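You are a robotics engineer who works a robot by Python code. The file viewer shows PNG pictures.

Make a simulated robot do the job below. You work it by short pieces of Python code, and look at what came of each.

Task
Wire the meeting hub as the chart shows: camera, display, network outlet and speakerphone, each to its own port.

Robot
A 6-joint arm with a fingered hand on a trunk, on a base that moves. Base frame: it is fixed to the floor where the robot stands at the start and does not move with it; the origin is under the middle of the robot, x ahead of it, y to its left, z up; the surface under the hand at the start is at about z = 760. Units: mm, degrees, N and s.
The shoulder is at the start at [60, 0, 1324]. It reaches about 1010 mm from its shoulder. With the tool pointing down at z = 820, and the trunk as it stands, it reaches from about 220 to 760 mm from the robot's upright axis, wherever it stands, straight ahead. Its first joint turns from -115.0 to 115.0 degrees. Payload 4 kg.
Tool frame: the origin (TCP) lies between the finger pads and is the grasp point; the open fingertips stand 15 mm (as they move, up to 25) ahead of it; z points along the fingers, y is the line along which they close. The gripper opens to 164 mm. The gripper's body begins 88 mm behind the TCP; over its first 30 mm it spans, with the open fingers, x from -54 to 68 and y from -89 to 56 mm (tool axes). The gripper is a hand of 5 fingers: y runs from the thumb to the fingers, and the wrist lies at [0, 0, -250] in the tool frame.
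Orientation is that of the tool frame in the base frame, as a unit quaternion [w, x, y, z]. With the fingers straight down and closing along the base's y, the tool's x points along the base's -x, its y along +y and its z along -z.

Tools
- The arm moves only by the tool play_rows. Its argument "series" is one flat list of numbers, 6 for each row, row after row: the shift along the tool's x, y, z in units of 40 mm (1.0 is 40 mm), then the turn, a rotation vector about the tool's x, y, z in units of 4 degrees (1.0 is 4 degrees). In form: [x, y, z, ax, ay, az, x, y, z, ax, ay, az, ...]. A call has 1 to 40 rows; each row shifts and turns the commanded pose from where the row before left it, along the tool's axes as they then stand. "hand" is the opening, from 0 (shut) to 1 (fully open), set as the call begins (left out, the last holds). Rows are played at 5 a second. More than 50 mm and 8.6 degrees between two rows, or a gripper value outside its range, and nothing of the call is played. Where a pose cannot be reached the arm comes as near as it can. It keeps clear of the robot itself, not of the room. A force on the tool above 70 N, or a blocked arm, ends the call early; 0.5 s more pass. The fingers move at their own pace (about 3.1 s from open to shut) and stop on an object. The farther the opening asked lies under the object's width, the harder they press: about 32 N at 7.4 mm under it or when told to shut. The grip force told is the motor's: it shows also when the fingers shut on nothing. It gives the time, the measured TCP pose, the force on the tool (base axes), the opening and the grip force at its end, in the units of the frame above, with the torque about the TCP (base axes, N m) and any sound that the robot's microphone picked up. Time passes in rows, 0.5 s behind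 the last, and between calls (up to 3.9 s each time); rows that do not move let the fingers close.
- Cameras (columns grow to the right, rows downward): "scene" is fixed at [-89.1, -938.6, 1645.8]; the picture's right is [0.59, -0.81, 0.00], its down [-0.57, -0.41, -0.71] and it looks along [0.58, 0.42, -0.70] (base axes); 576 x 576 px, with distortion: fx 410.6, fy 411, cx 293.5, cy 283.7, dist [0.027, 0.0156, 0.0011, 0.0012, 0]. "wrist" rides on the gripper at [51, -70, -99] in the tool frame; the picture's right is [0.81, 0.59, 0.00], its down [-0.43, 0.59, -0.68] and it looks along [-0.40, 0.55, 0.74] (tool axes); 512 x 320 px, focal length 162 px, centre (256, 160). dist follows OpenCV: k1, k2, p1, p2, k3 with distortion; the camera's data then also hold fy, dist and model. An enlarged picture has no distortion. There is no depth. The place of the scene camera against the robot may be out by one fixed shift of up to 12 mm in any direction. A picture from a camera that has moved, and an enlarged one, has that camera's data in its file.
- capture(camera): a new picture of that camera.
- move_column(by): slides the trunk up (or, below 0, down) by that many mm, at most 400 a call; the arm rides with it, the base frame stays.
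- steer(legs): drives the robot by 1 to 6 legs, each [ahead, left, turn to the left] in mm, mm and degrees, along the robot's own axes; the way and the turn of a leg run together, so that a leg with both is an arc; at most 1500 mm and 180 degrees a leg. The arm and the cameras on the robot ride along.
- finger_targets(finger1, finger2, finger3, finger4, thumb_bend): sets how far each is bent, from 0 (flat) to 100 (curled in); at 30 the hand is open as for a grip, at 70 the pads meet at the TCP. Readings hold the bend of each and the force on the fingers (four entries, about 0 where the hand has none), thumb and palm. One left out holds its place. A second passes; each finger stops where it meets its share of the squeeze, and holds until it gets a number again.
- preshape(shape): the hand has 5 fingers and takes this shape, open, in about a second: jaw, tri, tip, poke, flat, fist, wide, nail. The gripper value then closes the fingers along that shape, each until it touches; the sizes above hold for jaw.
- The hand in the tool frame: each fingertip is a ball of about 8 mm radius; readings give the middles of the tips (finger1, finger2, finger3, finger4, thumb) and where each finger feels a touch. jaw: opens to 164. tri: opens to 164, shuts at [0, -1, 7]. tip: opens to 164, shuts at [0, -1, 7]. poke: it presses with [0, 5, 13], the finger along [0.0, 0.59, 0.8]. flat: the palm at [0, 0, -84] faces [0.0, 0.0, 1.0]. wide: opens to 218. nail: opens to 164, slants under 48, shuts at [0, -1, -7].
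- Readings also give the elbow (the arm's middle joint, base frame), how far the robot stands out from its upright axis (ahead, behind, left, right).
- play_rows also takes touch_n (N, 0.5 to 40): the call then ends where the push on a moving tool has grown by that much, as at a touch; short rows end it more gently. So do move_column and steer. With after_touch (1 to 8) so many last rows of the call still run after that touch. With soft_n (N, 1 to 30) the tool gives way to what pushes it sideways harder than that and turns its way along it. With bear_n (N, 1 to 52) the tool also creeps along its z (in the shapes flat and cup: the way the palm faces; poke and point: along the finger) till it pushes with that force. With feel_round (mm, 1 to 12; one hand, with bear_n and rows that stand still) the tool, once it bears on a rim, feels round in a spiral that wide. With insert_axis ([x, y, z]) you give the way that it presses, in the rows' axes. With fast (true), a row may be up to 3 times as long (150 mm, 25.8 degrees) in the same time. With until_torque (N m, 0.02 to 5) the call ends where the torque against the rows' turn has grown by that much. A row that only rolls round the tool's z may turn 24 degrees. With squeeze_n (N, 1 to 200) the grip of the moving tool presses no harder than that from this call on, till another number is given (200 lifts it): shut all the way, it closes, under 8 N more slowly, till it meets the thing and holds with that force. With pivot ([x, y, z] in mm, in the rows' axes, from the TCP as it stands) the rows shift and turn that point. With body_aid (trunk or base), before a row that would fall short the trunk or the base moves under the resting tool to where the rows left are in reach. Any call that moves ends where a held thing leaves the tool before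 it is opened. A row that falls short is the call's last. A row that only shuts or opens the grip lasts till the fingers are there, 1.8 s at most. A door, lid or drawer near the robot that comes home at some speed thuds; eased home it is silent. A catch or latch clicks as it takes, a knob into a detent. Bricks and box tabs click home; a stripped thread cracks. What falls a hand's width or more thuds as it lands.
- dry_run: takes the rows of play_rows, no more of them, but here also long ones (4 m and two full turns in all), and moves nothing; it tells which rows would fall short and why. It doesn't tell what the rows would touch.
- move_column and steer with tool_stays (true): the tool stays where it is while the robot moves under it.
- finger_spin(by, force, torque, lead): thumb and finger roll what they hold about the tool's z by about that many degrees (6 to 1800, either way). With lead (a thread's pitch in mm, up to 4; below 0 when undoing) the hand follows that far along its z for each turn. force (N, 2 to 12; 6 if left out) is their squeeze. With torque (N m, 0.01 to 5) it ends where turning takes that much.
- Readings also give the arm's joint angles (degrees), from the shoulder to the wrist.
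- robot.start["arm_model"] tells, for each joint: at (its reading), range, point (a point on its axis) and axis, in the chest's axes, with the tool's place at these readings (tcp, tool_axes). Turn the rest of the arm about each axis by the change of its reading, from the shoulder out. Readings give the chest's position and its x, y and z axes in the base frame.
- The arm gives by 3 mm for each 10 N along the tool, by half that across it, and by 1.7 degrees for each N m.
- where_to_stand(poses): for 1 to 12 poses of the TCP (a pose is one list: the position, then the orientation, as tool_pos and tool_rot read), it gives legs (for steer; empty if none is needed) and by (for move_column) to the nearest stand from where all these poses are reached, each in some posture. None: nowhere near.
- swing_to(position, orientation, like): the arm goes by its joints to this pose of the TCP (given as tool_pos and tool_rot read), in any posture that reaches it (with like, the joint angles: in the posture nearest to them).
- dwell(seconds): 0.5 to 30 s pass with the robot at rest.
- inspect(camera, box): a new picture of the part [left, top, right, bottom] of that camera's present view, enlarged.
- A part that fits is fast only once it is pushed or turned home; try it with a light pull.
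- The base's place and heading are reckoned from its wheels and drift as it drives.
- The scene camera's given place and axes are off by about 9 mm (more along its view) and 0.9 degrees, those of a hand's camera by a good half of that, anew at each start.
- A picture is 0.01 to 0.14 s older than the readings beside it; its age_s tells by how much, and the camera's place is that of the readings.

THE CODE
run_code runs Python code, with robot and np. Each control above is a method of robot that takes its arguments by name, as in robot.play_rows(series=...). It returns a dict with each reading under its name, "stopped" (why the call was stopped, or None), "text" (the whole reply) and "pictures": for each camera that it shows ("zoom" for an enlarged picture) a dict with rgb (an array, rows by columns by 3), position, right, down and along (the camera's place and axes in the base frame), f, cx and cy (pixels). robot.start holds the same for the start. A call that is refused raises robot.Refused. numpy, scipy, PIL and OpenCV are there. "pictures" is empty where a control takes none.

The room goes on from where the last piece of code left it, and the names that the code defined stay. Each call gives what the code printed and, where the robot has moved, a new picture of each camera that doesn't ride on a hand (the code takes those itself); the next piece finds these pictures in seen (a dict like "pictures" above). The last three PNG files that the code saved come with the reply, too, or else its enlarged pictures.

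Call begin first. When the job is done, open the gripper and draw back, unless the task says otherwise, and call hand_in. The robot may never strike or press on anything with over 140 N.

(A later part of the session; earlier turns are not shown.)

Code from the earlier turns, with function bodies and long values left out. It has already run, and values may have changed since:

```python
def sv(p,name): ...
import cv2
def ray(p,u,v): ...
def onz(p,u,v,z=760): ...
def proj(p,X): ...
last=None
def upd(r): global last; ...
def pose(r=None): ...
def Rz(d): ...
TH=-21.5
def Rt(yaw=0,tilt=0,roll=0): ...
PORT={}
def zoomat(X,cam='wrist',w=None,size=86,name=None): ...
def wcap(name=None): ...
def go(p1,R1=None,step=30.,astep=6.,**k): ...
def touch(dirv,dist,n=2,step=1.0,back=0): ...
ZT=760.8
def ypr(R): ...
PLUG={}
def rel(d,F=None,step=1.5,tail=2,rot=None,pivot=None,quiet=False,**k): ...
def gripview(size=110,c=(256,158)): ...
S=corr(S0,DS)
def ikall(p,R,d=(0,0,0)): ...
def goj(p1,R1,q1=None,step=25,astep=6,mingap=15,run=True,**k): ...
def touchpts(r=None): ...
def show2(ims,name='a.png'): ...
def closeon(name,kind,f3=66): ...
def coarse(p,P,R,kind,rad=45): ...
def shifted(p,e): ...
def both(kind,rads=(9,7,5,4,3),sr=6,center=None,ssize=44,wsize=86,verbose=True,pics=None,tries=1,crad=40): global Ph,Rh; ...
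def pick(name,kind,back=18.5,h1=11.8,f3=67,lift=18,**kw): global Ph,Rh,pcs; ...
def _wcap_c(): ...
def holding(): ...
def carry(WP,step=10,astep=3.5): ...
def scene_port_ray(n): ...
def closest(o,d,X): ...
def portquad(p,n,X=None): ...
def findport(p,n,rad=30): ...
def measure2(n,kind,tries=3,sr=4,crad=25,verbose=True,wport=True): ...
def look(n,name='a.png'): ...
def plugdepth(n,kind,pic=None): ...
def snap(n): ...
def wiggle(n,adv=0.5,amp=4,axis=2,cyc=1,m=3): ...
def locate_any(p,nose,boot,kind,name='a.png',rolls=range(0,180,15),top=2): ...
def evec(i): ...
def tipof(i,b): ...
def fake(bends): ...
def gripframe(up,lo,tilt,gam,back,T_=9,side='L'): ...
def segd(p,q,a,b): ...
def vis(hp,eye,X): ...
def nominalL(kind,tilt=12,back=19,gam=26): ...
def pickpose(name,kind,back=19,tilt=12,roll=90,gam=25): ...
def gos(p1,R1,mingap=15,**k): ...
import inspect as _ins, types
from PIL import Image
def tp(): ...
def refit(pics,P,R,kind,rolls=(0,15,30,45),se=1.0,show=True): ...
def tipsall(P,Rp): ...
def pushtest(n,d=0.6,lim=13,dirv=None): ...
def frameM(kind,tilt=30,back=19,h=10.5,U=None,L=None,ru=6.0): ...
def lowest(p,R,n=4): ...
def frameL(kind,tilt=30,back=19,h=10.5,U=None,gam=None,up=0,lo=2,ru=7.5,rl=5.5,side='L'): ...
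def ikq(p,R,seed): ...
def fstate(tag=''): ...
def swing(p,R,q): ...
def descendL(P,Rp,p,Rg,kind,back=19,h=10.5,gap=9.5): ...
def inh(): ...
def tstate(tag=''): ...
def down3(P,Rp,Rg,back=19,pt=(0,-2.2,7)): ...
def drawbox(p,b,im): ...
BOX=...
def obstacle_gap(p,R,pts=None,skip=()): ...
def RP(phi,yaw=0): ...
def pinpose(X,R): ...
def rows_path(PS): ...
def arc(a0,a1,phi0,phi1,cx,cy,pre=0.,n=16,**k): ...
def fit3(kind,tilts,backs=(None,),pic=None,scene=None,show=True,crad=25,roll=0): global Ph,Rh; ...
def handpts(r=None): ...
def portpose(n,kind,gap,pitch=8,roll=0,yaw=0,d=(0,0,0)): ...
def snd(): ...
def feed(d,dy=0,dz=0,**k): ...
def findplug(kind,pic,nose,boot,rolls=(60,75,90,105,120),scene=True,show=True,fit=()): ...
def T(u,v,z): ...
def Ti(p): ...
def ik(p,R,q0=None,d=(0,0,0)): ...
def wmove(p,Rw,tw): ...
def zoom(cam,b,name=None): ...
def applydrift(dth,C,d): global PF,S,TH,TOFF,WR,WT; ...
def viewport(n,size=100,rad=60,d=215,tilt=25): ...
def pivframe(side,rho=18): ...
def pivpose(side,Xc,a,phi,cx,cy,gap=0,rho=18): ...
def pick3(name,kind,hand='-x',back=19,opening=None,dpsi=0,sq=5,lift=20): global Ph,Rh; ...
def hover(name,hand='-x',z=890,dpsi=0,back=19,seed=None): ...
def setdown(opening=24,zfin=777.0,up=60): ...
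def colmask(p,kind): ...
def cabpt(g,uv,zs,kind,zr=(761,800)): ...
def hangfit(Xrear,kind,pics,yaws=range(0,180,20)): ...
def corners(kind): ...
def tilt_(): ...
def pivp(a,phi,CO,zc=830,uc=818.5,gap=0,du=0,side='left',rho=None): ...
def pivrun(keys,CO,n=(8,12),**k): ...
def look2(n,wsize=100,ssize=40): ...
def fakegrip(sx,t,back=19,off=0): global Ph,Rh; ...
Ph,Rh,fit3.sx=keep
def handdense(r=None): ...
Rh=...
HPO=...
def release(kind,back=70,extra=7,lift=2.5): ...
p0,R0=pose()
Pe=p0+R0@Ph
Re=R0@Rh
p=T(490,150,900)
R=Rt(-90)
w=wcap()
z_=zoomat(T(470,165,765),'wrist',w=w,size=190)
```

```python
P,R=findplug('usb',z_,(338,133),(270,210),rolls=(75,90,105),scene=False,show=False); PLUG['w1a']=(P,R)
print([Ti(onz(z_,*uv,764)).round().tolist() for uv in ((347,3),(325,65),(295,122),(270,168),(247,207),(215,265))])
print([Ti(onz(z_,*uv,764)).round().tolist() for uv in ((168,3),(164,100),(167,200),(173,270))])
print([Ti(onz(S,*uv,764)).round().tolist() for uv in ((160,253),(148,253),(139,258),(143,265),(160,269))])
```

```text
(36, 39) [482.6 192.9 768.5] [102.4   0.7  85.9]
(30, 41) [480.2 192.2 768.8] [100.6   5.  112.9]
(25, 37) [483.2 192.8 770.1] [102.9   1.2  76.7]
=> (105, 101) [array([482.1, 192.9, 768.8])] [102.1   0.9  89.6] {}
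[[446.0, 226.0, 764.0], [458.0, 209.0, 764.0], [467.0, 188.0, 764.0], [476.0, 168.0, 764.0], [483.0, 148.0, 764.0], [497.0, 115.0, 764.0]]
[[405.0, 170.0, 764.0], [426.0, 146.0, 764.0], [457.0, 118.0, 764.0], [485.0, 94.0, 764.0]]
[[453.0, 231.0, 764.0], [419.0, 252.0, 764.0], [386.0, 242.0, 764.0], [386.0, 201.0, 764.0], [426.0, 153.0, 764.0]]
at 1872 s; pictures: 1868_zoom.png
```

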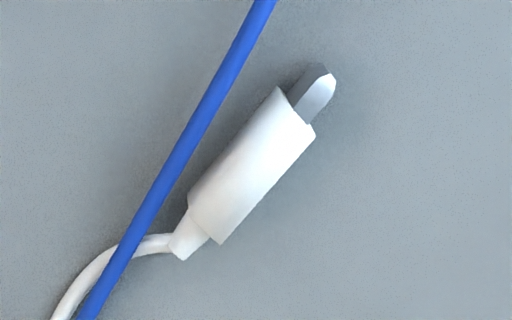

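```python
upd(robot.preshape(shape='nail'))
upd(robot.play_rows(series=[0]*6*14,hand=16/164,squeeze_n=6)); tstate()
Rg=Rt(-53); go(T(446,226,830),Rg,step=15,tail=3)
w=wcap(); g=zoomat(T(446,226,764),'wrist',w=w,size=120); zs=zoomat(T(446,226,764),'scene',size=50)
uv=proj(g,T(446,226,764)); print(uv)
im=g['rgb'].copy(); cv2.circle(im,tuple(int(c) for c in uv),5,(255,255,0),1); show2([im,zs['rgb']])
```

```text
nail w 16.2 gf 0.0 b [0.0, 72.0, 72.0, 0.0, 60.0] F [0.0, 0.1, 0.0, 0.0, 0.0] tips [10.5, 13.3, -7.0] [-8.8, 12.9, -7.2] [0.7, -15.3, -7.1] touch [None, None, None, None, None]
t 1881.6 pos [498.9, 47.4, 829.6] F [-0.21, 0.61, 0.04] T [0.01, -0.04, -0.03] stop None J [-49.5, 46.4, 0.0, 87.7, 0.0, 45.7, 12.6]
   err [ 1.1  0.6 -0.4] [-0.1 -0.1 -0.2]
[259.8 163.1]
at 1882 s; pictures: scene, a.png
```

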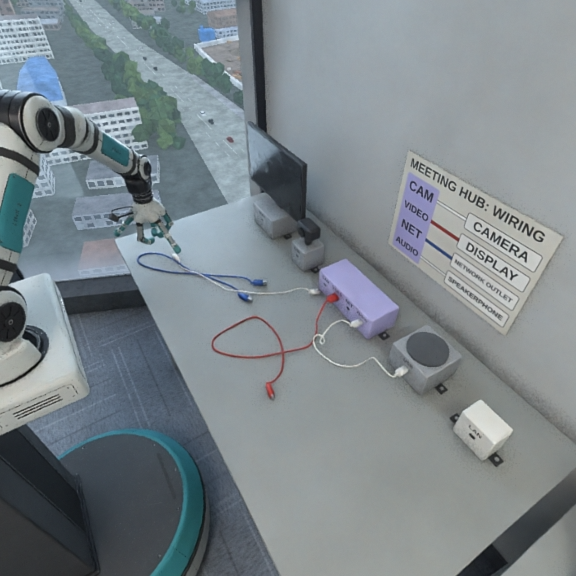

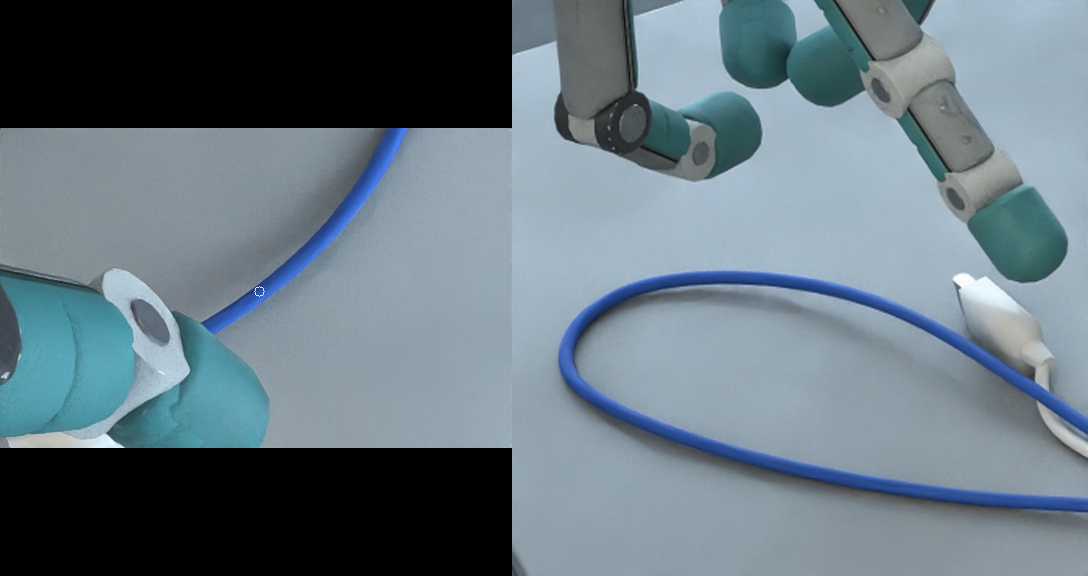

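```python
for uv in ((225,188),(260,163),(300,128),(340,88)):
    X,v=cabpt(g,uv,zs,'rj'); print(Ti(X),v)
upd(robot.play_rows(series=[0]*6*6,hand=1/164,squeeze_n=6)); tstate(); print(last['fingertips'])
upd(robot.play_rows(series=[0]*6*5,hand=18/164,squeeze_n=6)); tstate(); print(last['fingertips'])
```

```text
[448.9 217.6 772. ] 0.98
[443.4 226.4 770. ] 0.98
[435.8 235.8 768. ] 0.98
[426.9 244.8 766. ] 0.98
 nail w 0.0 gf 5.7 b [23.0, 74.0, 74.0, 24.0, 89.0] F [0.0, 0.0, 0.0, 0.0, 0.1] tips [5.8, 5.7, -5.8] [-5.9, 5.6, -4.9] [-0.2, -5.1, -7.5] touch [None, None, None, None, None]
[[93.6, -30.2, 2.9], [5.8, 5.7, -5.8], [-5.9, 5.6, -4.9], [-91.8, -30.2, 4.3], [-0.2, -5.1, -7.5]]
 nail w 18.2 gf 0.1 b [0.0, 71.0, 71.0, 0.0, 60.0] F [0.1, 0.0, 0.0, 0.1, 0.1] tips [9.9, 14.2, -6.8] [-10.0, 13.9, -8.6] [0.1, -16.5, -6.6] touch [None, None, None, None, None]
[[111.8, -37.2, -10.3], [9.9, 14.2, -6.8], [-10.0, 13.9, -8.6], [-114.1, -36.7, -11.1], [0.1, -16.5, -6.6]]
at 1886 s; pictures: scene
```

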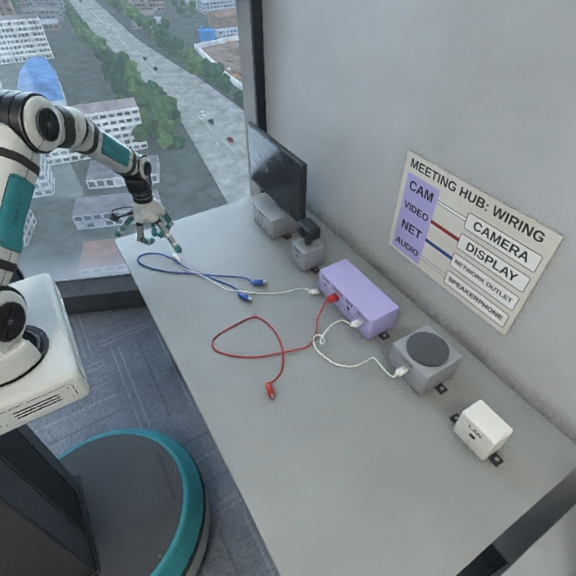

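```python
rel([0,0,15],step=10,quiet=True,tail=0)
upd(robot.preshape(shape='tip'))
upd(robot.play_rows(series=[0]*6*14,hand=16/164,squeeze_n=5))
Rg=Rt(-56); X=T(445.5,223,769.8); pt=np.array([0,-2,7.])
go(X+[0,0,30]-Rg@pt,Rg,step=12,quiet=True,tail=2)
go(X-Rg@pt,Rg,step=3,touch_n=3,tail=2)
upd(robot.play_rows(series=[0]*6*8,hand=0.5/164,squeeze_n=5)); tstate()
rel([0,0,25],step=4,quiet=True,tail=2); tstate()
sv(gripview(130,(256,150)),'a.png'); sv(zoomat(T(460,190,770),'scene',size=80),'b.png')
```

```text
t 1897.0 pos [498.5, 44.3, 777.7] F [-0.07, 0.04, -0.18] T [0.0, 0.02, -0.01] stop None J [-49.1, 51.8, 0.0, 87.0, 0.2, 41.0, 15.0]
   err [ 0.3 -0.3  0.9] [0. 0. 0.]
 tip w 0.2 gf 5.2 b [21.0, 67.0, 67.0, 17.0, 70.0] F [0.1, 0.2, 0.0, 0.0, 0.1] tips [6.2, 3.7, 9.7] [-5.2, 2.9, 9.7] [-0.2, -4.9, 8.1] touch [None, None, None, None, None]
 tip w 0.2 gf 4.9 b [11.0, 68.0, 68.0, 11.0, 70.0] F [0.0, 0.1, 0.0, 0.1, 0.0] tips [5.6, 2.0, 9.2] [-6.2, 2.7, 10.1] [-0.4, -5.9, 8.1] touch [None, None, None, None, None]
at 1903 s; pictures: scene, a.png, b.png
```

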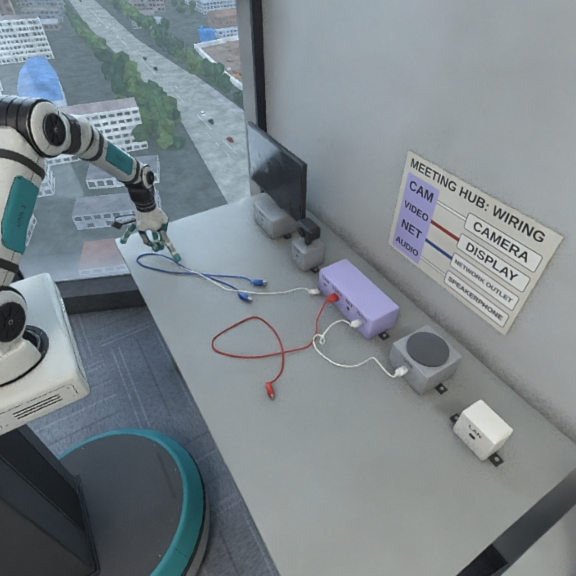

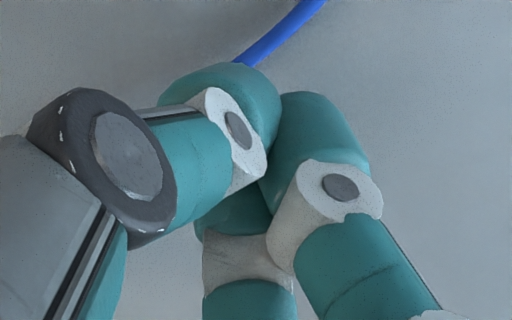

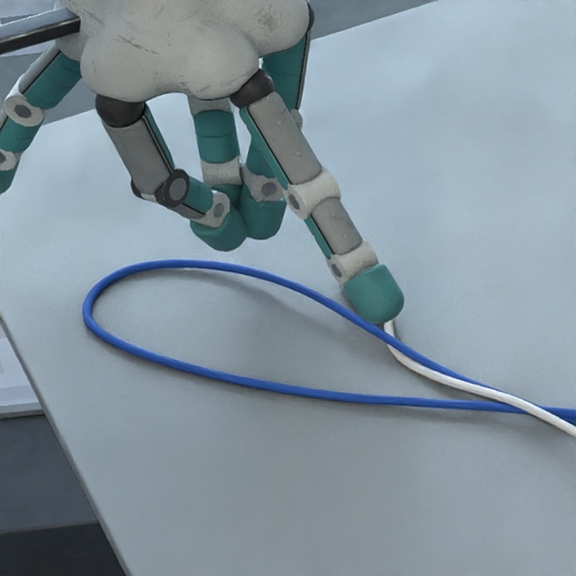

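```python
rel([0,0,35],step=10,quiet=True,tail=0)
upd(robot.preshape(shape='nail'))
upd(robot.play_rows(series=[0]*6*14,hand=16/164,squeeze_n=6))
w=wcap(); g=zoomat(T(446,226,768),'wrist',w=w,size=120); zs=zoomat(T(446,226,764),'scene',size=50)
X,v=cabpt(g,proj(g,T(443.4,226.4,770)),zs,'rj'); print(Ti(X),v)
def cablepinch(X,psi,sq=6):
    Rg=Rt(psi); pt=np.array([0,-1.2,0]); X=np.array([X[0],X[1],ZT])
    go(X+[0,0,22]-Rg@pt,Rg,step=10,quiet=True,tail=2)
    go(X+[0,0,5]-Rg@pt,Rg,step=3,touch_n=3,tail=1,quiet=True)
    if not last['stopped']: touch([0,0,-1],7,n=2.5,step=0.7)
    tstate('down')
    upd(robot.play_rows(series=[0]*6*8,hand=1/164,squeeze_n=sq)); tstate('shut'); print(last['ft_force'])
    rel([0,0,25],step=4,quiet=True,tail=2); tstate('up')
cablepinch(X,-55)
sv(gripview(130,(256,160)),'a.png'); sv(zoomat(T(460,190,770),'scene',size=80),'b.png')
```

```text
[442.  224.7 768.5] 0.98
t 1919.3 pos [496.3, 47.1, 760.4] F [-0.9, -0.2, 1.5] T [-0.03, -0.01, 0.04] stop stopped in row 10: the force on the tool changed by as much as was asked; the commanded pose now lies on the row's line, as far along as the tool got J [-49.7, 54.0, 0.0, 86.0, -0.2, 39.9, 14.9]
down nail w 16.5 gf 0.0 b [0.0, 72.0, 72.0, 0.0, 60.0] F [0.0, 0.5, 0.5, 0.0, 0.7] tips [8.8, 13.2, -7.6] [-9.2, 13.0, -7.1] [0.3, -15.6, -7.2] touch [None, [9.1, 12.8, 0.4], [-8.9, 12.8, 0.2], None, [-0.2, -16.5, -0.6]]
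shut nail w 0.0 gf 5.8 b [14.0, 74.0, 74.0, 14.0, 65.0] F [2.5, 0.0, 0.0, 2.2, 0.0] tips [5.0, 5.6, -5.5] [-5.9, 4.9, -5.7] [-0.6, -7.5, -4.9] touch [[104.7, -33.7, 2.4], None, None, [-103.9, -33.3, 4.3], None]
[-0.9, -0.2, 6.1]
up nail w 0.0 gf 5.8 b [28.0, 74.0, 74.0, 27.0, 65.0] F [0.0, 0.0, 0.0, 0.0, 0.0] tips [5.0, 5.6, -5.5] [-6.3, 5.7, -5.2] [-0.6, -7.5, -4.9] touch [None, None, None, None, None]
at 1923 s; pictures: scene, a.png, b.png
```

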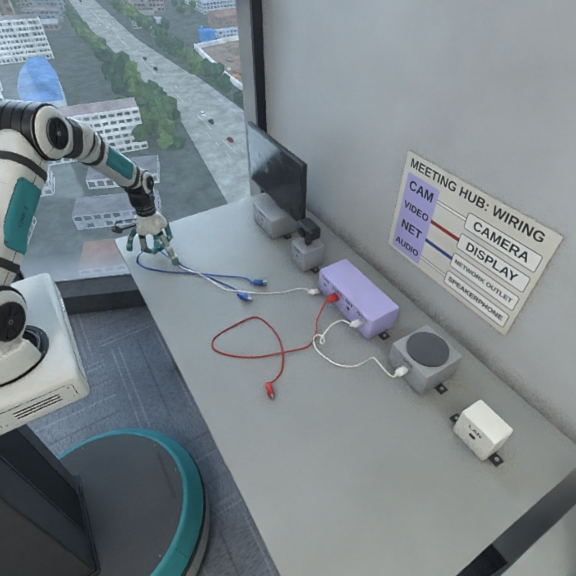

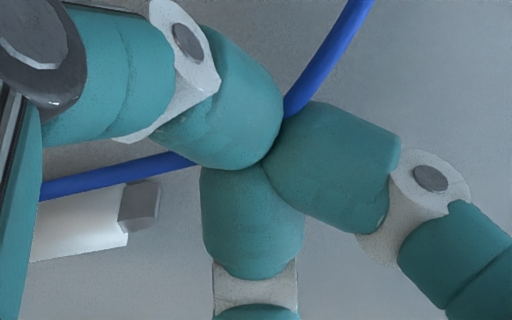

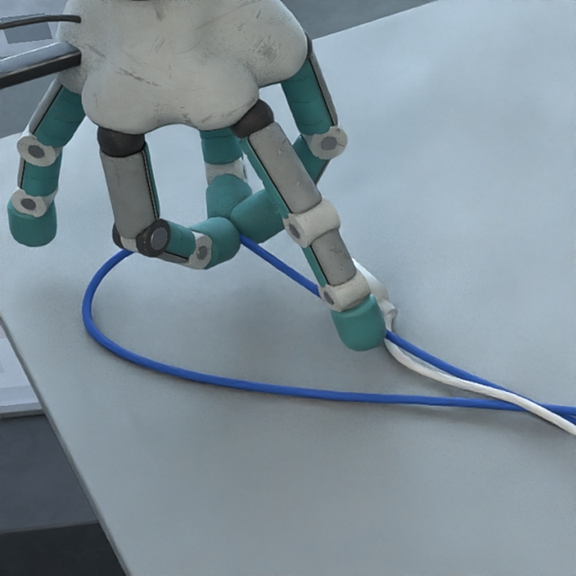

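```python
go(T(455,215,835),Rt(-60),step=8,quiet=True)
go(T(530,222,835),Rt(-85),step=8,quiet=True,tail=2)
sv(zoomat(T(490,190,780),'scene',size=90),'a.png')
go(T(540,245,790),Rt(-90),step=8,quiet=True,tail=2)
sv(zoomat(T(490,190,780),'scene',size=90),'b.png')
```

```text
at 1930 s; pictures: scene, a.png, b.png
```

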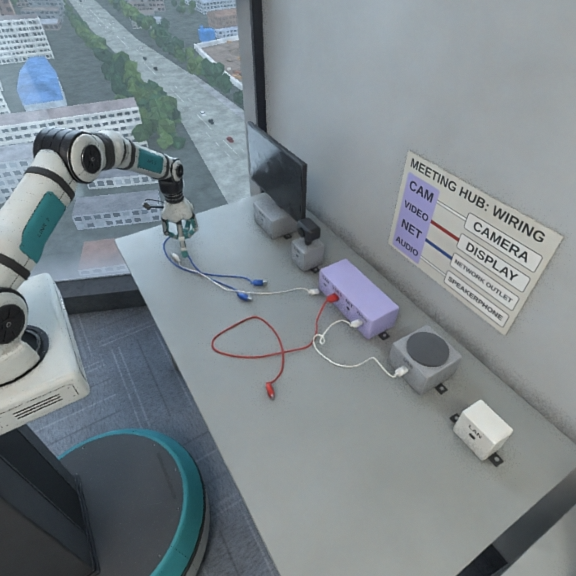

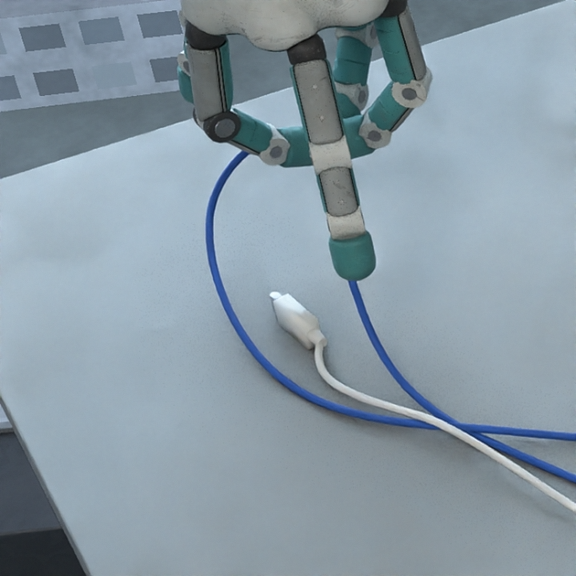

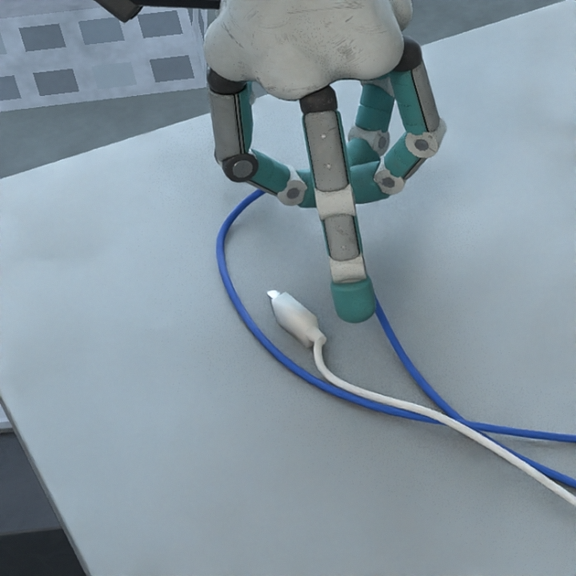

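```python
go(T(515,228,782),Rt(-80),step=5,quiet=True,tail=1)
go(T(515,228,777),Rt(-80),step=3,quiet=True,tail=1,touch_n=3)
upd(robot.play_rows(series=[0]*6*7,hand=26/164))
rel([0,0,30],step=4,quiet=True,tail=0); rel([0,0,80],step=12,quiet=True,tail=1)
upd(robot.preshape(shape='tip'))
upd(robot.play_rows(series=[0]*6*12,hand=22/164,squeeze_n=5))
P,R=PLUG['w1a']
w=wcap(); z_=zoomat(P+R@[-12,0,0],'wrist',w=w,size=150); sv(z_,'a.png'); print(proj(z_,P+R@[9,0,0]),proj(z_,P+R@[-37,0,0]))
sv(zoomat(T(490,190,780),'scene',size=90),'b.png')
```

```text
[297.  125.2] [215.  204.1]
at 1945 s; pictures: scene, a.png, b.png
```

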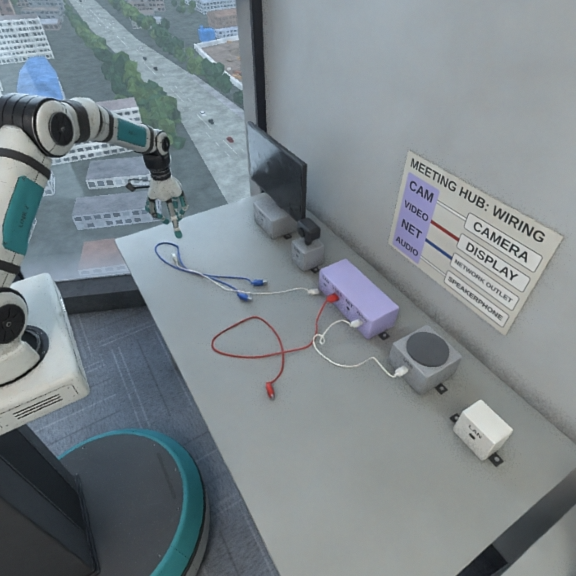

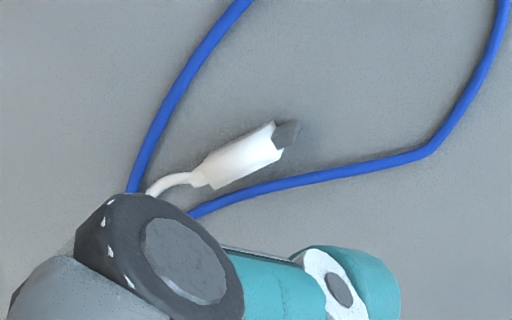

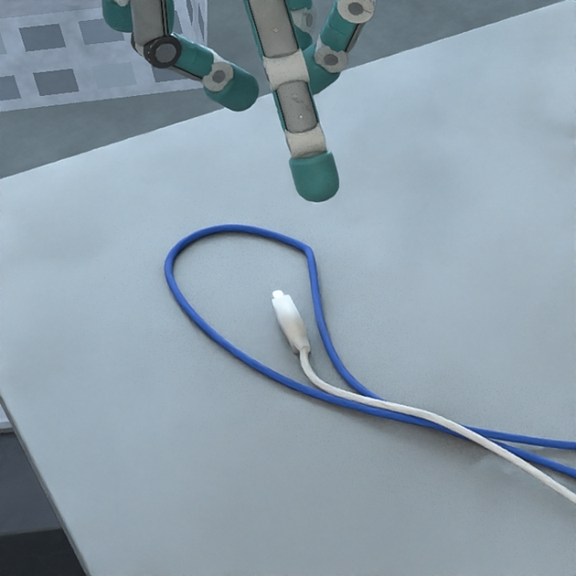

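```python
P,R=findplug('usb',z_,(298,126),(193,180),rolls=(75,90,105),scene=False,show=False); PLUG['w1a']=(P,R)
print([Ti(onz(z_,*uv,763.5)).round().tolist() for uv in ((195,213),(250,192),(310,178),(370,166),(428,150),(470,95),(503,20))])
print([Ti(onz(z_,*uv,763.5)).round().tolist() for uv in ((134,185),(155,130),(190,68),(240,5))])
```

```text
(40, 48) [481.1 192.  769.5] [87.6 -2.  87. ]
(40, 48) [481.  192.1 769.8] [87.8 -2.2 87.1]
(36, 39) [481.2 190.4 771. ] [85.9  5.8 70.3]
=> (94, 88) [array([480.8, 192.2, 768.8])] [87.4 -0.8 90.3] {}
[[490.0, 144.0, 763.0], [494.0, 170.0, 763.0], [500.0, 194.0, 763.0], [506.0, 217.0, 763.0], [511.0, 240.0, 763.0], [500.0, 261.0, 763.0], [484.0, 279.0, 763.0]]
[[471.0, 130.0, 763.0], [459.0, 153.0, 763.0], [449.0, 178.0, 763.0], [443.0, 204.0, 763.0]]
at 1945 s; pictures: 1929_zoom.png
```

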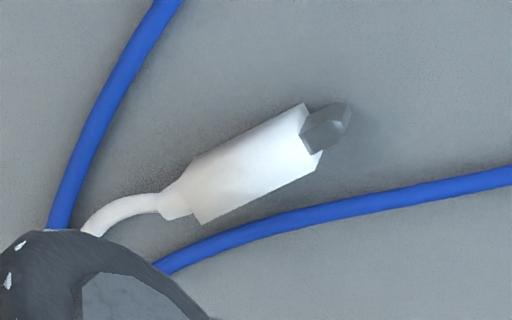

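```python
upd(robot.preshape(shape='nail'))
upd(robot.play_rows(series=[0]*6*14,hand=16/164,squeeze_n=6))
cablepinch(T(507.5,223,ZT),-104)
go(T(545,205,790),Rt(-112),step=5,quiet=True,tail=1)
go(T(545,205,776),Rt(-112),step=3,quiet=True,tail=1,touch_n=3)
upd(robot.play_rows(series=[0]*6*7,hand=26/164))
rel([0,0,30],step=4,quiet=True,tail=0); rel([0,0,70],step=12,quiet=True,tail=1)
upd(robot.preshape(shape='tip'))
upd(robot.play_rows(series=[0]*6*12,hand=22/164,squeeze_n=5))
sv(zoomat(T(490,190,780),'scene',size=90),'b.png')
```

```text
t 1959.2 pos [554.5, 22.0, 760.7] F [-0.5, 0.2, 3.2] T [0.03, -0.01, -0.02] stop stopped in row 10: the force on the tool changed by as much as was asked; the commanded pose now lies on the row's line, as far along as the tool got J [-45.0, 59.3, 0.0, 75.2, -0.1, 45.4, 59.2]
down nail w 16.0 gf 0.0 b [0.0, 72.0, 72.0, 0.0, 60.0] F [0.0, 0.7, 0.1, 0.0, 1.7] tips [9.0, 13.3, -7.9] [-8.8, 13.4, -7.8] [-0.1, -16.4, -8.0] touch [None, [8.4, 13.4, -0.7], None, None, [-0.2, -15.9, 0.0]]
shut nail w 0.0 gf 5.5 b [13.0, 74.0, 74.0, 12.0, 65.0] F [2.4, 1.5, 0.1, 2.4, 0.0] tips [4.6, 5.7, -4.8] [-5.5, 6.2, -6.4] [-0.1, -6.7, -5.8] touch [[105.0, -34.4, 3.5], [0.2, 5.1, 0.5], None, [-104.6, -33.5, 2.8], None]
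[0.4, 0.2, 6.0]
up nail w 0.0 gf 5.8 b [28.0, 74.0, 74.0, 20.0, 65.0] F [0.0, 0.0, 0.0, 0.0, 0.0] tips [4.6, 5.7, -4.8] [-5.5, 6.2, -6.4] [-0.1, -6.7, -5.8] touch [None, None, None, None, None]
at 1979 s; pictures: scene, b.png
```

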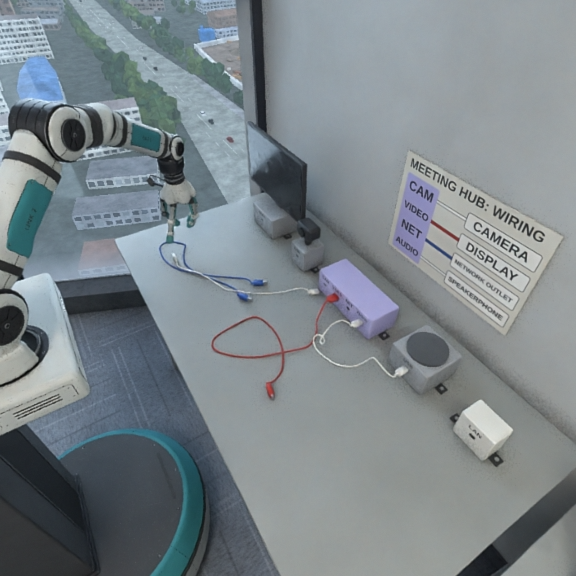

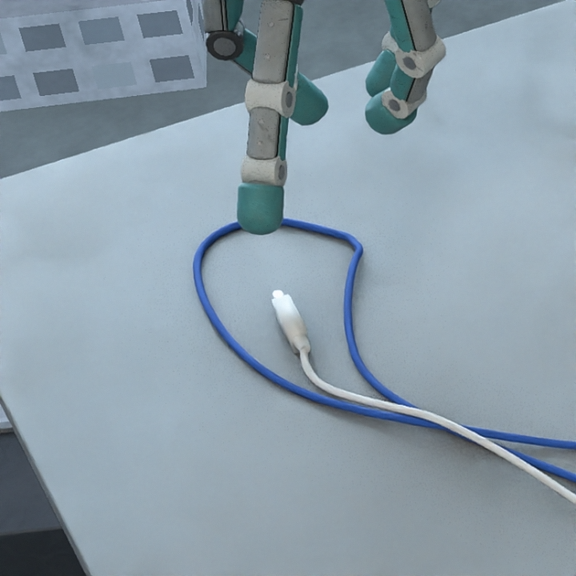

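```python
hover('w1a','-x',z=870,seed=[-45,40,0,90,0,50,-130])
P,R=PLUG['w1a']
w=wcap(); z_=zoomat(P+R@[-14,0,0],'wrist',w=w,size=130); 
n_,b_=proj(z_,P+R@[9,0,0]),proj(z_,P+R@[-37,0,0])
P,R=findplug('usb',z_,n_,b_,rolls=(75,90,105),scene=False,show=False); PLUG['w1a']=(P,R)
Rp=Rz(TH+ypr(R)[0]); im=z_['rgb'].copy()
def drawfeet(z_,P,Rp,im,back=19,op=21,sx=-1):
    hy=op/2+6.5; dx=5.5+op*0.25
    for x,y in ((dx,-sx*hy),(-dx,-sx*hy),(0,sx*hy)):
        C=np.array([P[0],P[1],ZT+3])+Rp@[-back+x,y,0]
        U=np.array([proj(z_,C+[7*np.cos(a),7*np.sin(a),0]) for a in np.linspace(0,6.28,20)])
        cv2.polylines(im,[np.round(U).astype(np.int32)],True,(255,255,0),1)
drawfeet(z_,P,Rp,im,19,19); Image.fromarray(im).save('a.png')
```

```text
goj to [ -44.   41.    0.   91.    0.   48. -134.] rows 35 gap (94.8, 'f2tip', 'table')
t 1987.1 pos [511.3, -15.0, 869.8] F [0.08, 0.12, 0.59] T [0.01, 0.02, -0.01] stop None J [-43.6, 40.4, 0.0, 91.9, -0.2, 47.3, -133.7]
   err [ 1.3 -0.3 -0.2]
(55, 59) [482.5 192.5 767.4] [87.2  0.5 90.3]
(53, 60) [482.6 192.4 767.9] [87.1  0.3 90.5]
(41, 53) [481.7 191.8 769. ] [ 87.    0.4 101.2]
=> (91, 84) [array([482.9, 192. , 768.8])] [87.2  0.3 89.8] {}
at 1987 s; pictures: scene, a.png
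```

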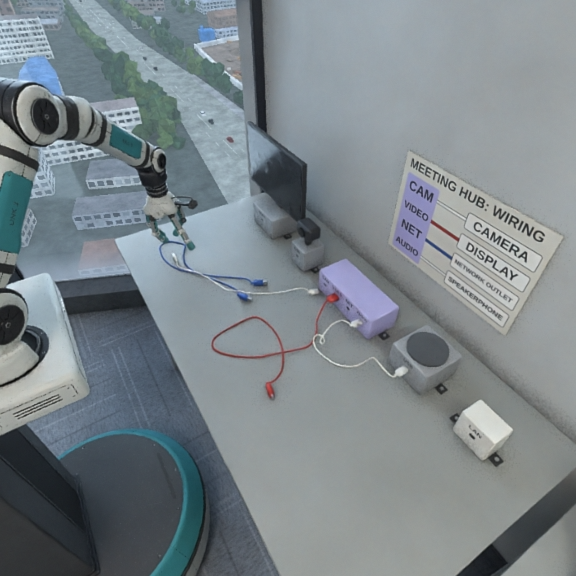

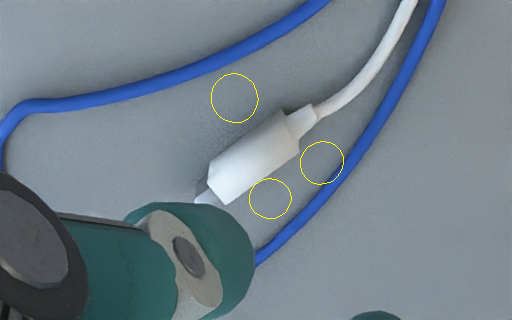

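```python
pick3('w1a','usb',hand='-x',back=18,opening=18)
fit3('usb',(-5,5),(19,),pic=gripview(100,(252,152)))
```

```text
t 1997.5 pos [511.5, -13.7, 775.2] F [-0.1, 0.1, 0.1] T [-0.01, 0.0, 0.01] stop stopped in row 12: the force on the tool changed by as much as was asked; the commanded pose now lies on the row's line, as far along as the tool got J [-43.6, 50.6, 0.0, 89.9, 0.1, 39.5, -133.5]
[[-27.5  15.2   8.7]
 [ -6.6  15.3   8.4]
 [-17.9 -15.1   7.3]] [0.0, 0.1, 0.0, 0.1, 0.9, 0.0] [None, None, None, None, [0.9, -18.6, 15.6]]
closed tip w 7.4 gf 4.6 b [24.0, 68.0, 68.0, 23.0, 68.0] F [0.0, 3.8, 3.1, 0.1, 5.4] tips [7.2, 9.8, 6.8] [-7.1, 10.1, 5.4] [-0.2, -10.9, 7.4] touch [None, [5.0, 4.7, 6.7], [-5.3, 4.2, 7.1], None, [-0.6, -4.9, 6.5]]
lifted tip w 7.4 gf 4.6 b [24.0, 68.0, 68.0, 23.0, 68.0] F [0.0, 3.8, 3.1, 0.0, 5.4] tips [7.2, 9.8, 6.8] [-7.1, 10.1, 5.4] [-0.2, -10.9, 7.4] touch [None, [5.7, 4.5, 6.9], [-5.3, 5.0, 7.4], None, [-0.3, -4.7, 7.0]]
[(70, 77), (69, 78)] tilt 0.5 ny 1.4 zt [-0.02, -1.0, 0.01] pinch in plug [-20.6   1.4  -0. ] Ph [-20.6   0.5   8.6]
at 2004 s; pictures: scene, a.png
```

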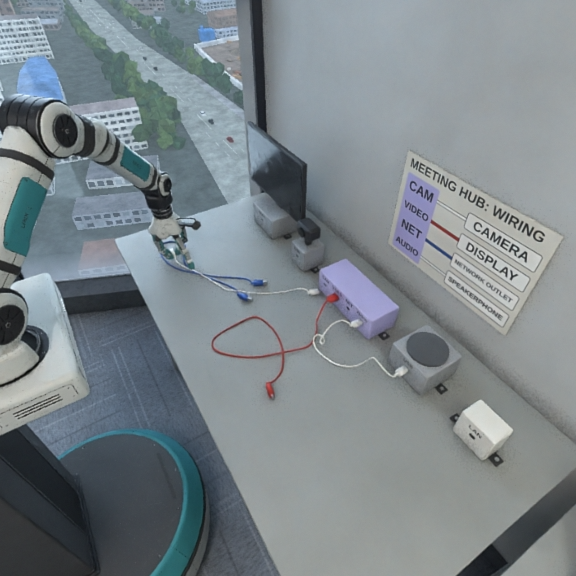

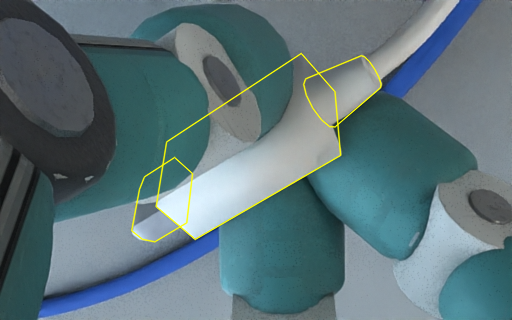

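```python
p0,R0=pose()
go(T(495,140,880),Rt(70),step=15,quiet=True)
go(T(545,30,960),Rt(0),step=15,quiet=True)
upd(robot.move_column(by=100))
go(T(630,-70,1070),Rt(-50),step=15,quiet=True)
go(T(715,-150,1070),Rt(-90),step=15,tail=3); tstate()
sv(zoomat(T(660,-90,850),'scene',size=190),'b.png')
```

```text
t 2015.4 pos [611.6, -401.9, 1070.6] F [-0.08, -0.23, -0.34] T [0.0, 0.0, 0.0] stop None J [-7.1, 44.4, 0.0, 68.7, -0.1, 66.4, 6.9]
   err [ 1.3 -0.3  0.6] [-0.3 -0.2  0.2]
 tip w 7.3 gf 4.8 b [24.0, 68.0, 68.0, 23.0, 68.0] F [0.0, 3.7, 3.6, 0.0, 5.7] tips [7.2, 9.8, 6.8] [-7.1, 10.1, 5.4] [-0.2, -10.9, 7.4] touch [None, [5.5, 4.3, 6.8], [-4.6, 4.4, 4.4], None, [0.5, -6.0, 7.1]]
at 2016 s; pictures: scene, b.png
```

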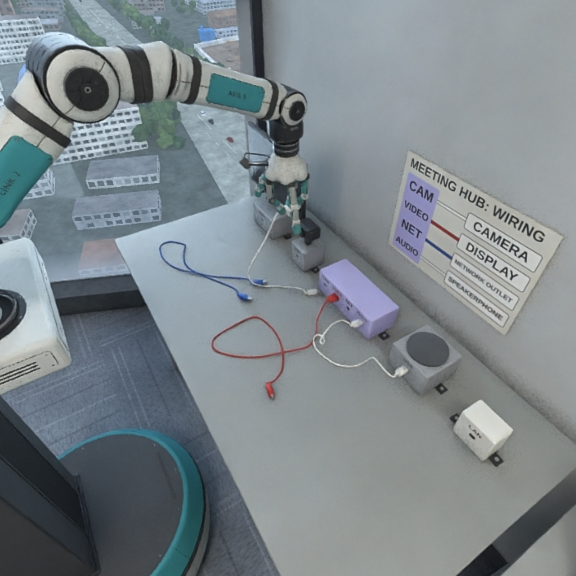

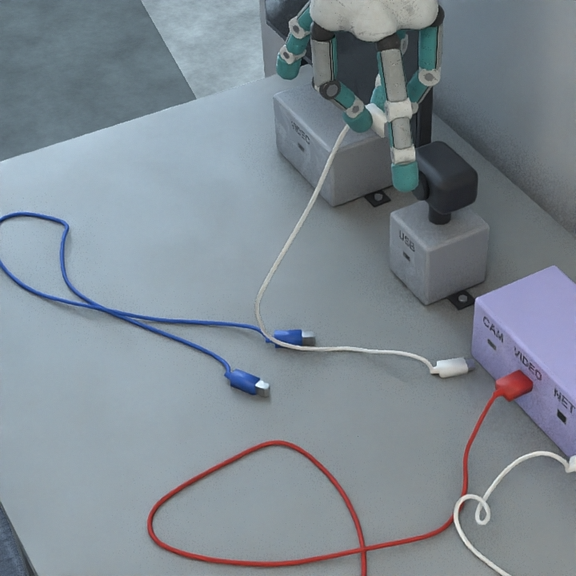

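```python
go(T(715,-225,1050),Rt(-90),step=15,quiet=True)
upd(robot.move_column(by=-100))
go(T(720,-200,905),Rt(-90),step=15,quiet=True,tail=2)
fit3('usb',(-5,5),(20,),pic=gripview(100,(252,152)))
CO=corners('usb'); print(CO)
p,R=pivp(41,42,CO,865,gap=17,du=-55)
q1=ikq(p,R,[10,60,0,60,55,60,-40]); print(q1)
for a,phi,zc in ((41,42,833),(58,42,831),(58,10,824),(61,2,821)):
    p_,R_=pivp(a,phi,CO,zc,gap=2.5,du=1); print(obstacle_gap(p_,R_,handdense()),ikall(p_,R_)[0], 'f4',Ti(p_+R_@np.array(last['fingertips'][3])).round())
```

```text
[(73, 77), (72, 77)] tilt 0.5 ny 1.3 zt [-0.02, -1.0, 0.01] pinch in plug [-20.5   1.6   0. ] Ph [-20.5   0.6   8.7]
[(np.float64(29.527543009376732), np.float64(3.502410846085266)), (np.float64(27.527543009376732), np.float64(4.502410846085266)), (np.float64(20.527543009376732), np.float64(6.452410846085266))]
[  7.6  58.6   0.   66.7  50.3  62.4 -39.5]
(4.2, 'f4L0_0.25', 'hub') [8.0, 74.0, 0.0, 41.0, 47.0, 69.0, -32.0, 0] f4 [ 799. -236.  786.]
(5.4, 'f4L0_0.25', 'hub') [9.0, 74.0, 0.0, 42.0, 47.0, 69.0, -32.0, 0] f4 [ 797. -242.  790.]
(4.8, 'f3tip', 'hub') [-1.0, 59.0, 0.0, 62.0, 14.0, 43.0, -9.0, 0] f4 [ 788. -262.  827.]
(3.2, 'f3tip', 'hub') [-4.0, 58.0, 0.0, 65.0, 1.0, 39.0, 3.0, 0] f4 [ 784. -264.  836.]
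at 2021 s; pictures: scene, a.png
```

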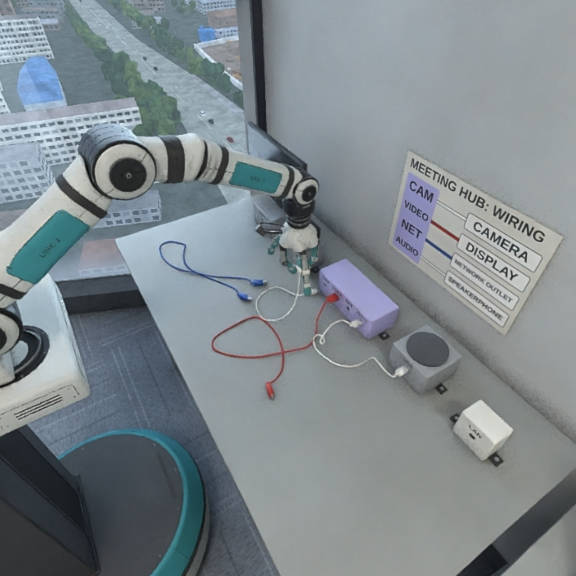

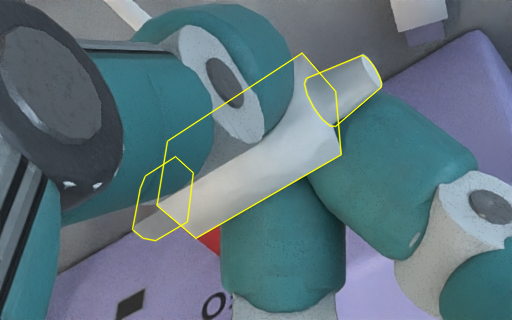

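```python
goj(p,R,q1=q1,mingap=10)
p,R=pivp(41,42,CO,838,gap=10,du=-20); gos(p,R,mingap=3,step=6,touch_n=5,quiet=True,tail=3)
w=wcap(); z_=zoomat(T(811,-190,825),'wrist',w=w,size=170); im=z_['rgb'].copy(); drawbox(z_,BOX['hub'],im)
cv2.polylines(im,[np.round((portquad(z_,'CAM',PORT['CAM'])-.5)*16).astype(np.int32)],True,(255,0,0),1,cv2.LINE_AA,4)
Image.fromarray(im).save('a.png')
s_=zoomat(T(811,-190,815),'scene',size=80); im=s_['rgb'].copy(); drawbox(s_,BOX['hub'],im); Image.fromarray(im).save('b.png')
```

```text
goj to [  8.  59.   0.  67.  50.  62. -40.] rows 9 gap (48.8, 'f4tip', 'table')
t 2023.0 pos [650.9, -422.6, 885.1] F [0.08, -0.23, 0.39] T [0.0, 0.01, 0.01] stop None J [7.7, 58.5, 0.0, 66.9, 50.5, 62.2, -39.8]
   err [ 0.9 -1.8 -1.4]
at 2025 s; pictures: scene, a.png, b.png
```

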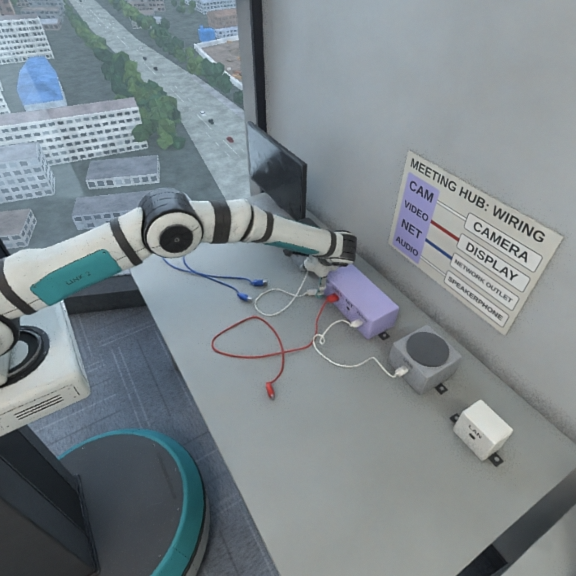

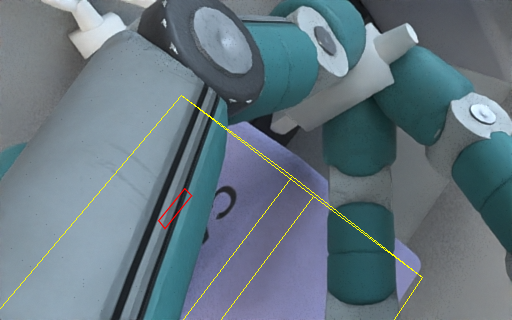

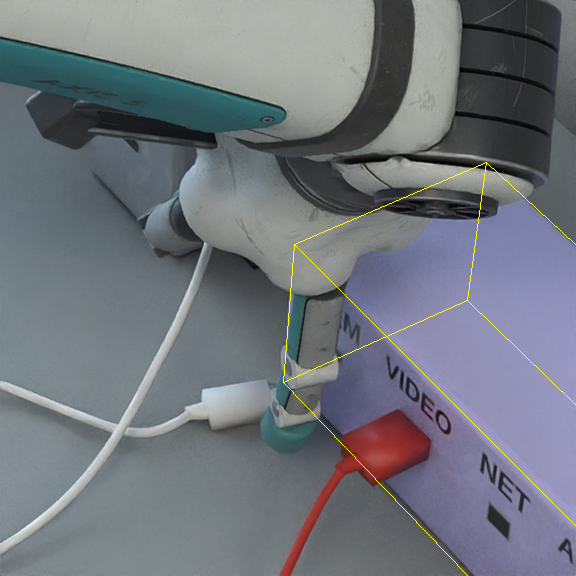

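```python
for uv in ((240,122),(280,146),(320,176),(405,245)):
    o,d=ray(z_,*uv); o_=Ti(o); d_=Rz(-TH)@d
    print(uv,(o_+d_*(812.5-o_[0])/d_[0]).round(1),(o_+d_*(839.5-o_[2])/d_[2]).round(1),d_.round(2))
```

```text
(240, 122) [ 812.5 -182.9  801.7] [ 785.6 -184.7  839.5] [ 0.6  0.  -0.8]
(280, 146) [ 812.5 -182.1  826.6] [ 801.4 -182.9  839.5] [ 0.7  0.1 -0.8]
(320, 176) [ 812.5 -182.8  848.5] [ 822.  -182.1  839.5] [ 0.7  0.1 -0.7]
(405, 245) [ 812.5 -184.9  883.9] [ 886.4 -181.5  839.5] [ 0.9  0.  -0.5]
at 2025 s; pictures: none, as the robot has not moved
```

```python
BOX['hub']=(811,910,-421.3,-183.5,760.8,841)
p,R=pivp(41,42,CO,836,gap=12,du=-12); gos(p,R,mingap=2,step=3,touch_n=4,quiet=True)
p,R=pivp(41,42,CO,835,gap=11.5,du=1); gos(p,R,mingap=2,step=2,touch_n=4,tail=3); tstate()
assert not last['stopped'] and np.linalg.norm(last['mean force'])<1.5
pivrun([(41,42,835),(57,42,834),(58,10,828)],CO,n=(8,14),gap=7,du=1)
g=gripview(100,(252,152))
fit3('usb',(40,50,60),(20,),pic=g)
```

```text
t 2028.8 pos [699.7, -448.4, 856.5] F [-0.01, 0.08, -0.21] T [0.02, 0.0, -0.01] stop None J [7.6, 73.5, 0.0, 42.4, 47.0, 68.7, -31.9]
   err [-0.4 -1.9  0. ] [0.1 0.1 0.1]
 tip w 5.8 gf 5.0 b [24.0, 68.0, 68.0, 23.0, 69.0] F [0.1, 4.0, 3.7, 0.0, 5.5] tips [7.2, 9.8, 6.8] [-7.8, 10.4, 6.7] [-0.2, -10.9, 7.4] touch [None, [5.6, 4.8, 6.9], [-5.2, 6.3, 7.2], None, [-0.9, -5.2, 7.4]]
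t 2034.4 pos [694.6, -450.1, 856.8] F [0.8, 1.47, -0.07] T [0.04, -0.03, 0.02] stop None J [-1.9, 58.3, 0.0, 62.9, 14.1, 43.2, -8.7]
 tip w 5.6 gf 5.1 b [24.0, 68.0, 68.0, 23.0, 69.0] F [0.0, 4.0, 3.9, 0.1, 5.5] tips [7.2, 9.8, 6.8] [-7.8, 10.4, 6.7] [-0.2, -10.9, 7.4] touch [None, [5.1, 5.7, 6.5], [-4.5, 5.7, 6.5], None, [0.2, -5.7, 7.7]]
[(42, 48), (32, 40), (19, 32)] tilt 46.1 ny 0.8 zt [-0.02, -1.0, 0.0] pinch in plug [-20.5   3.5   0. ] Ph [-11.7   0.3  24.2]
at 2034 s; pictures: scene, a.png
```

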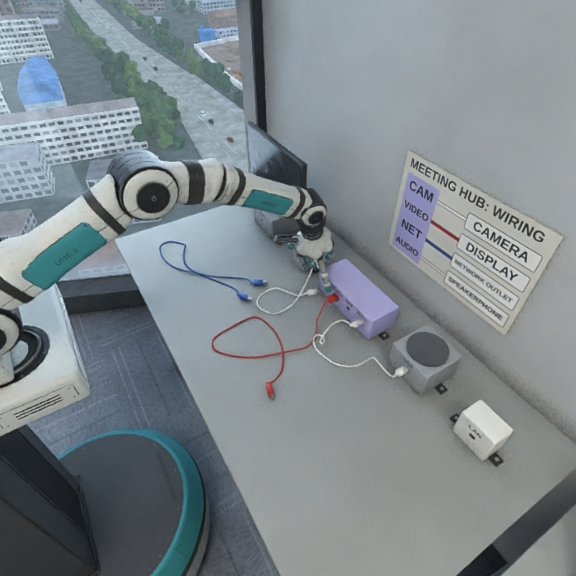

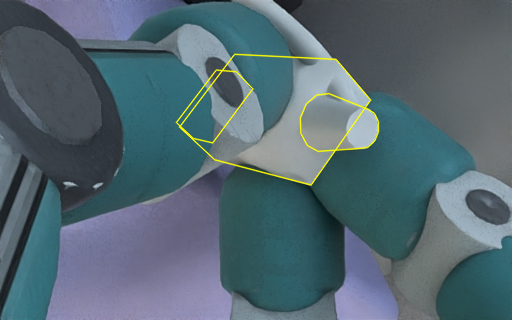

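```python
keep=(Ph.copy(),Rh.copy(),fit3.sx)
HPD=handdense({'bend':[27,69,69,27,68],'fingertips':[[89,-28.6,4.9],[5.4,7.5,5.7],[-5.8,8.8,6],[-89,-29,4.9],[0.5,-8,4.8]]})
for t in (45,50,55,60,65):
    fakegrip(-1,t,20,-3)
    for gap in (60,-9):
        p,R=portpose('camera','usb',gap,pitch=8)
        print(t,gap,obstacle_gap(p,R,HPD,skip=('table',)),obstacle_gap(p,R,HPO,skip=('table',)),obstacle_gap(p,R,HPD)[0],[ikall(p-Rz(TH)@np.array([0,dv,0.]),R)[0] for dv in (0,100)])
Ph,Rh,fit3.sx=keep
```

```text
45 60 (30.2, 'f4tip', 'cambase') (48.9, 'f4L0_0.25', 'dispbase') 3.2 [[-36.0, 78.0, 0.0, 69.0, -94.0, 81.0, -38.0, 0], [-28.0, 73.0, 0.0, 83.0, -103.0, 78.0, -30.0, 0]]
45 -9 (9.4, 'f3tip', 'cambase') (6.0, 'f3tip', 'cambase') 3.2 [[-33.0, 87.0, 0.0, 50.0, -95.0, 78.0, -49.0, 0], [-25.0, 79.0, 0.0, 67.0, -104.0, 74.0, -39.0, 0]]
50 60 (37.8, 'f4tip', 'cambase') (47.2, 'f4tip', 'dispbase') 4.0 [[-36.0, 75.0, 0.0, 75.0, -99.0, 78.0, -34.0, 0], [-27.0, 71.0, 0.0, 88.0, -109.0, 76.0, -25.0, 0]]
50 -9 (9.8, 'f3tip', 'cambase') (6.7, 'f3tip', 'cambase') 4.0 [[-32.0, 83.0, 0.0, 58.0, -100.0, 74.0, -44.0, 0], [-24.0, 77.0, 0.0, 73.0, -110.0, 72.0, -34.0, 0]]
55 60 (45.4, 'f4tip', 'cambase') (48.1, 'f4tip', 'dispbase') 4.7 [[-35.0, 73.0, 0.0, 81.0, -105.0, 76.0, -30.0, 0], [-26.0, 69.0, 0.0, 92.0, -116.0, 75.0, -22.0, 0]]
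55 -9 (10.3, 'f3tip', 'cambase') (7.4, 'f3tip', 'cambase') 4.7 [[-31.0, 79.0, 0.0, 65.0, -106.0, 71.0, -39.0, 0], [-23.0, 74.0, 0.0, 78.0, -116.0, 70.0, -30.0, 0]]
60 60 (52.8, 'f4tip', 'cambase') (51.4, 'f4tip', 'dispbase') 5.3 [[-34.0, 71.0, 0.0, 86.0, -111.0, 74.0, -26.0, 0], [-24.0, 68.0, 0.0, 96.0, -123.0, 74.0, -18.0, 0]]
60 -9 (10.7, 'f3tip', 'cambase') (8.3, 'f3tip', 'cambase') 5.3 [[-30.0, 77.0, 0.0, 72.0, -112.0, 69.0, -34.0, 0], [-21.0, 72.0, 0.0, 83.0, -123.0, 68.0, -25.0, 0]]
65 60 (60.1, 'f4tip', 'cambase') (56.9, 'f4tip', 'dispbase') 5.9 [[-33.0, 69.0, 0.0, 90.0, -118.0, 73.0, -21.0, 0], [-23.0, 66.0, 0.0, 100.0, -130.0, 74.0, -14.0, 0]]
65 -9 (11.2, 'f3tip', 'cambase') (8.8, 'thtip', 'cambase') 5.9 [[-29.0, 74.0, 0.0, 77.0, -119.0, 67.0, -29.0, 0], [-20.0, 71.0, 0.0, 87.0, -130.0, 67.0, -21.0, 0]]
at 2034 s; pictures: none, as the robot has not moved
```

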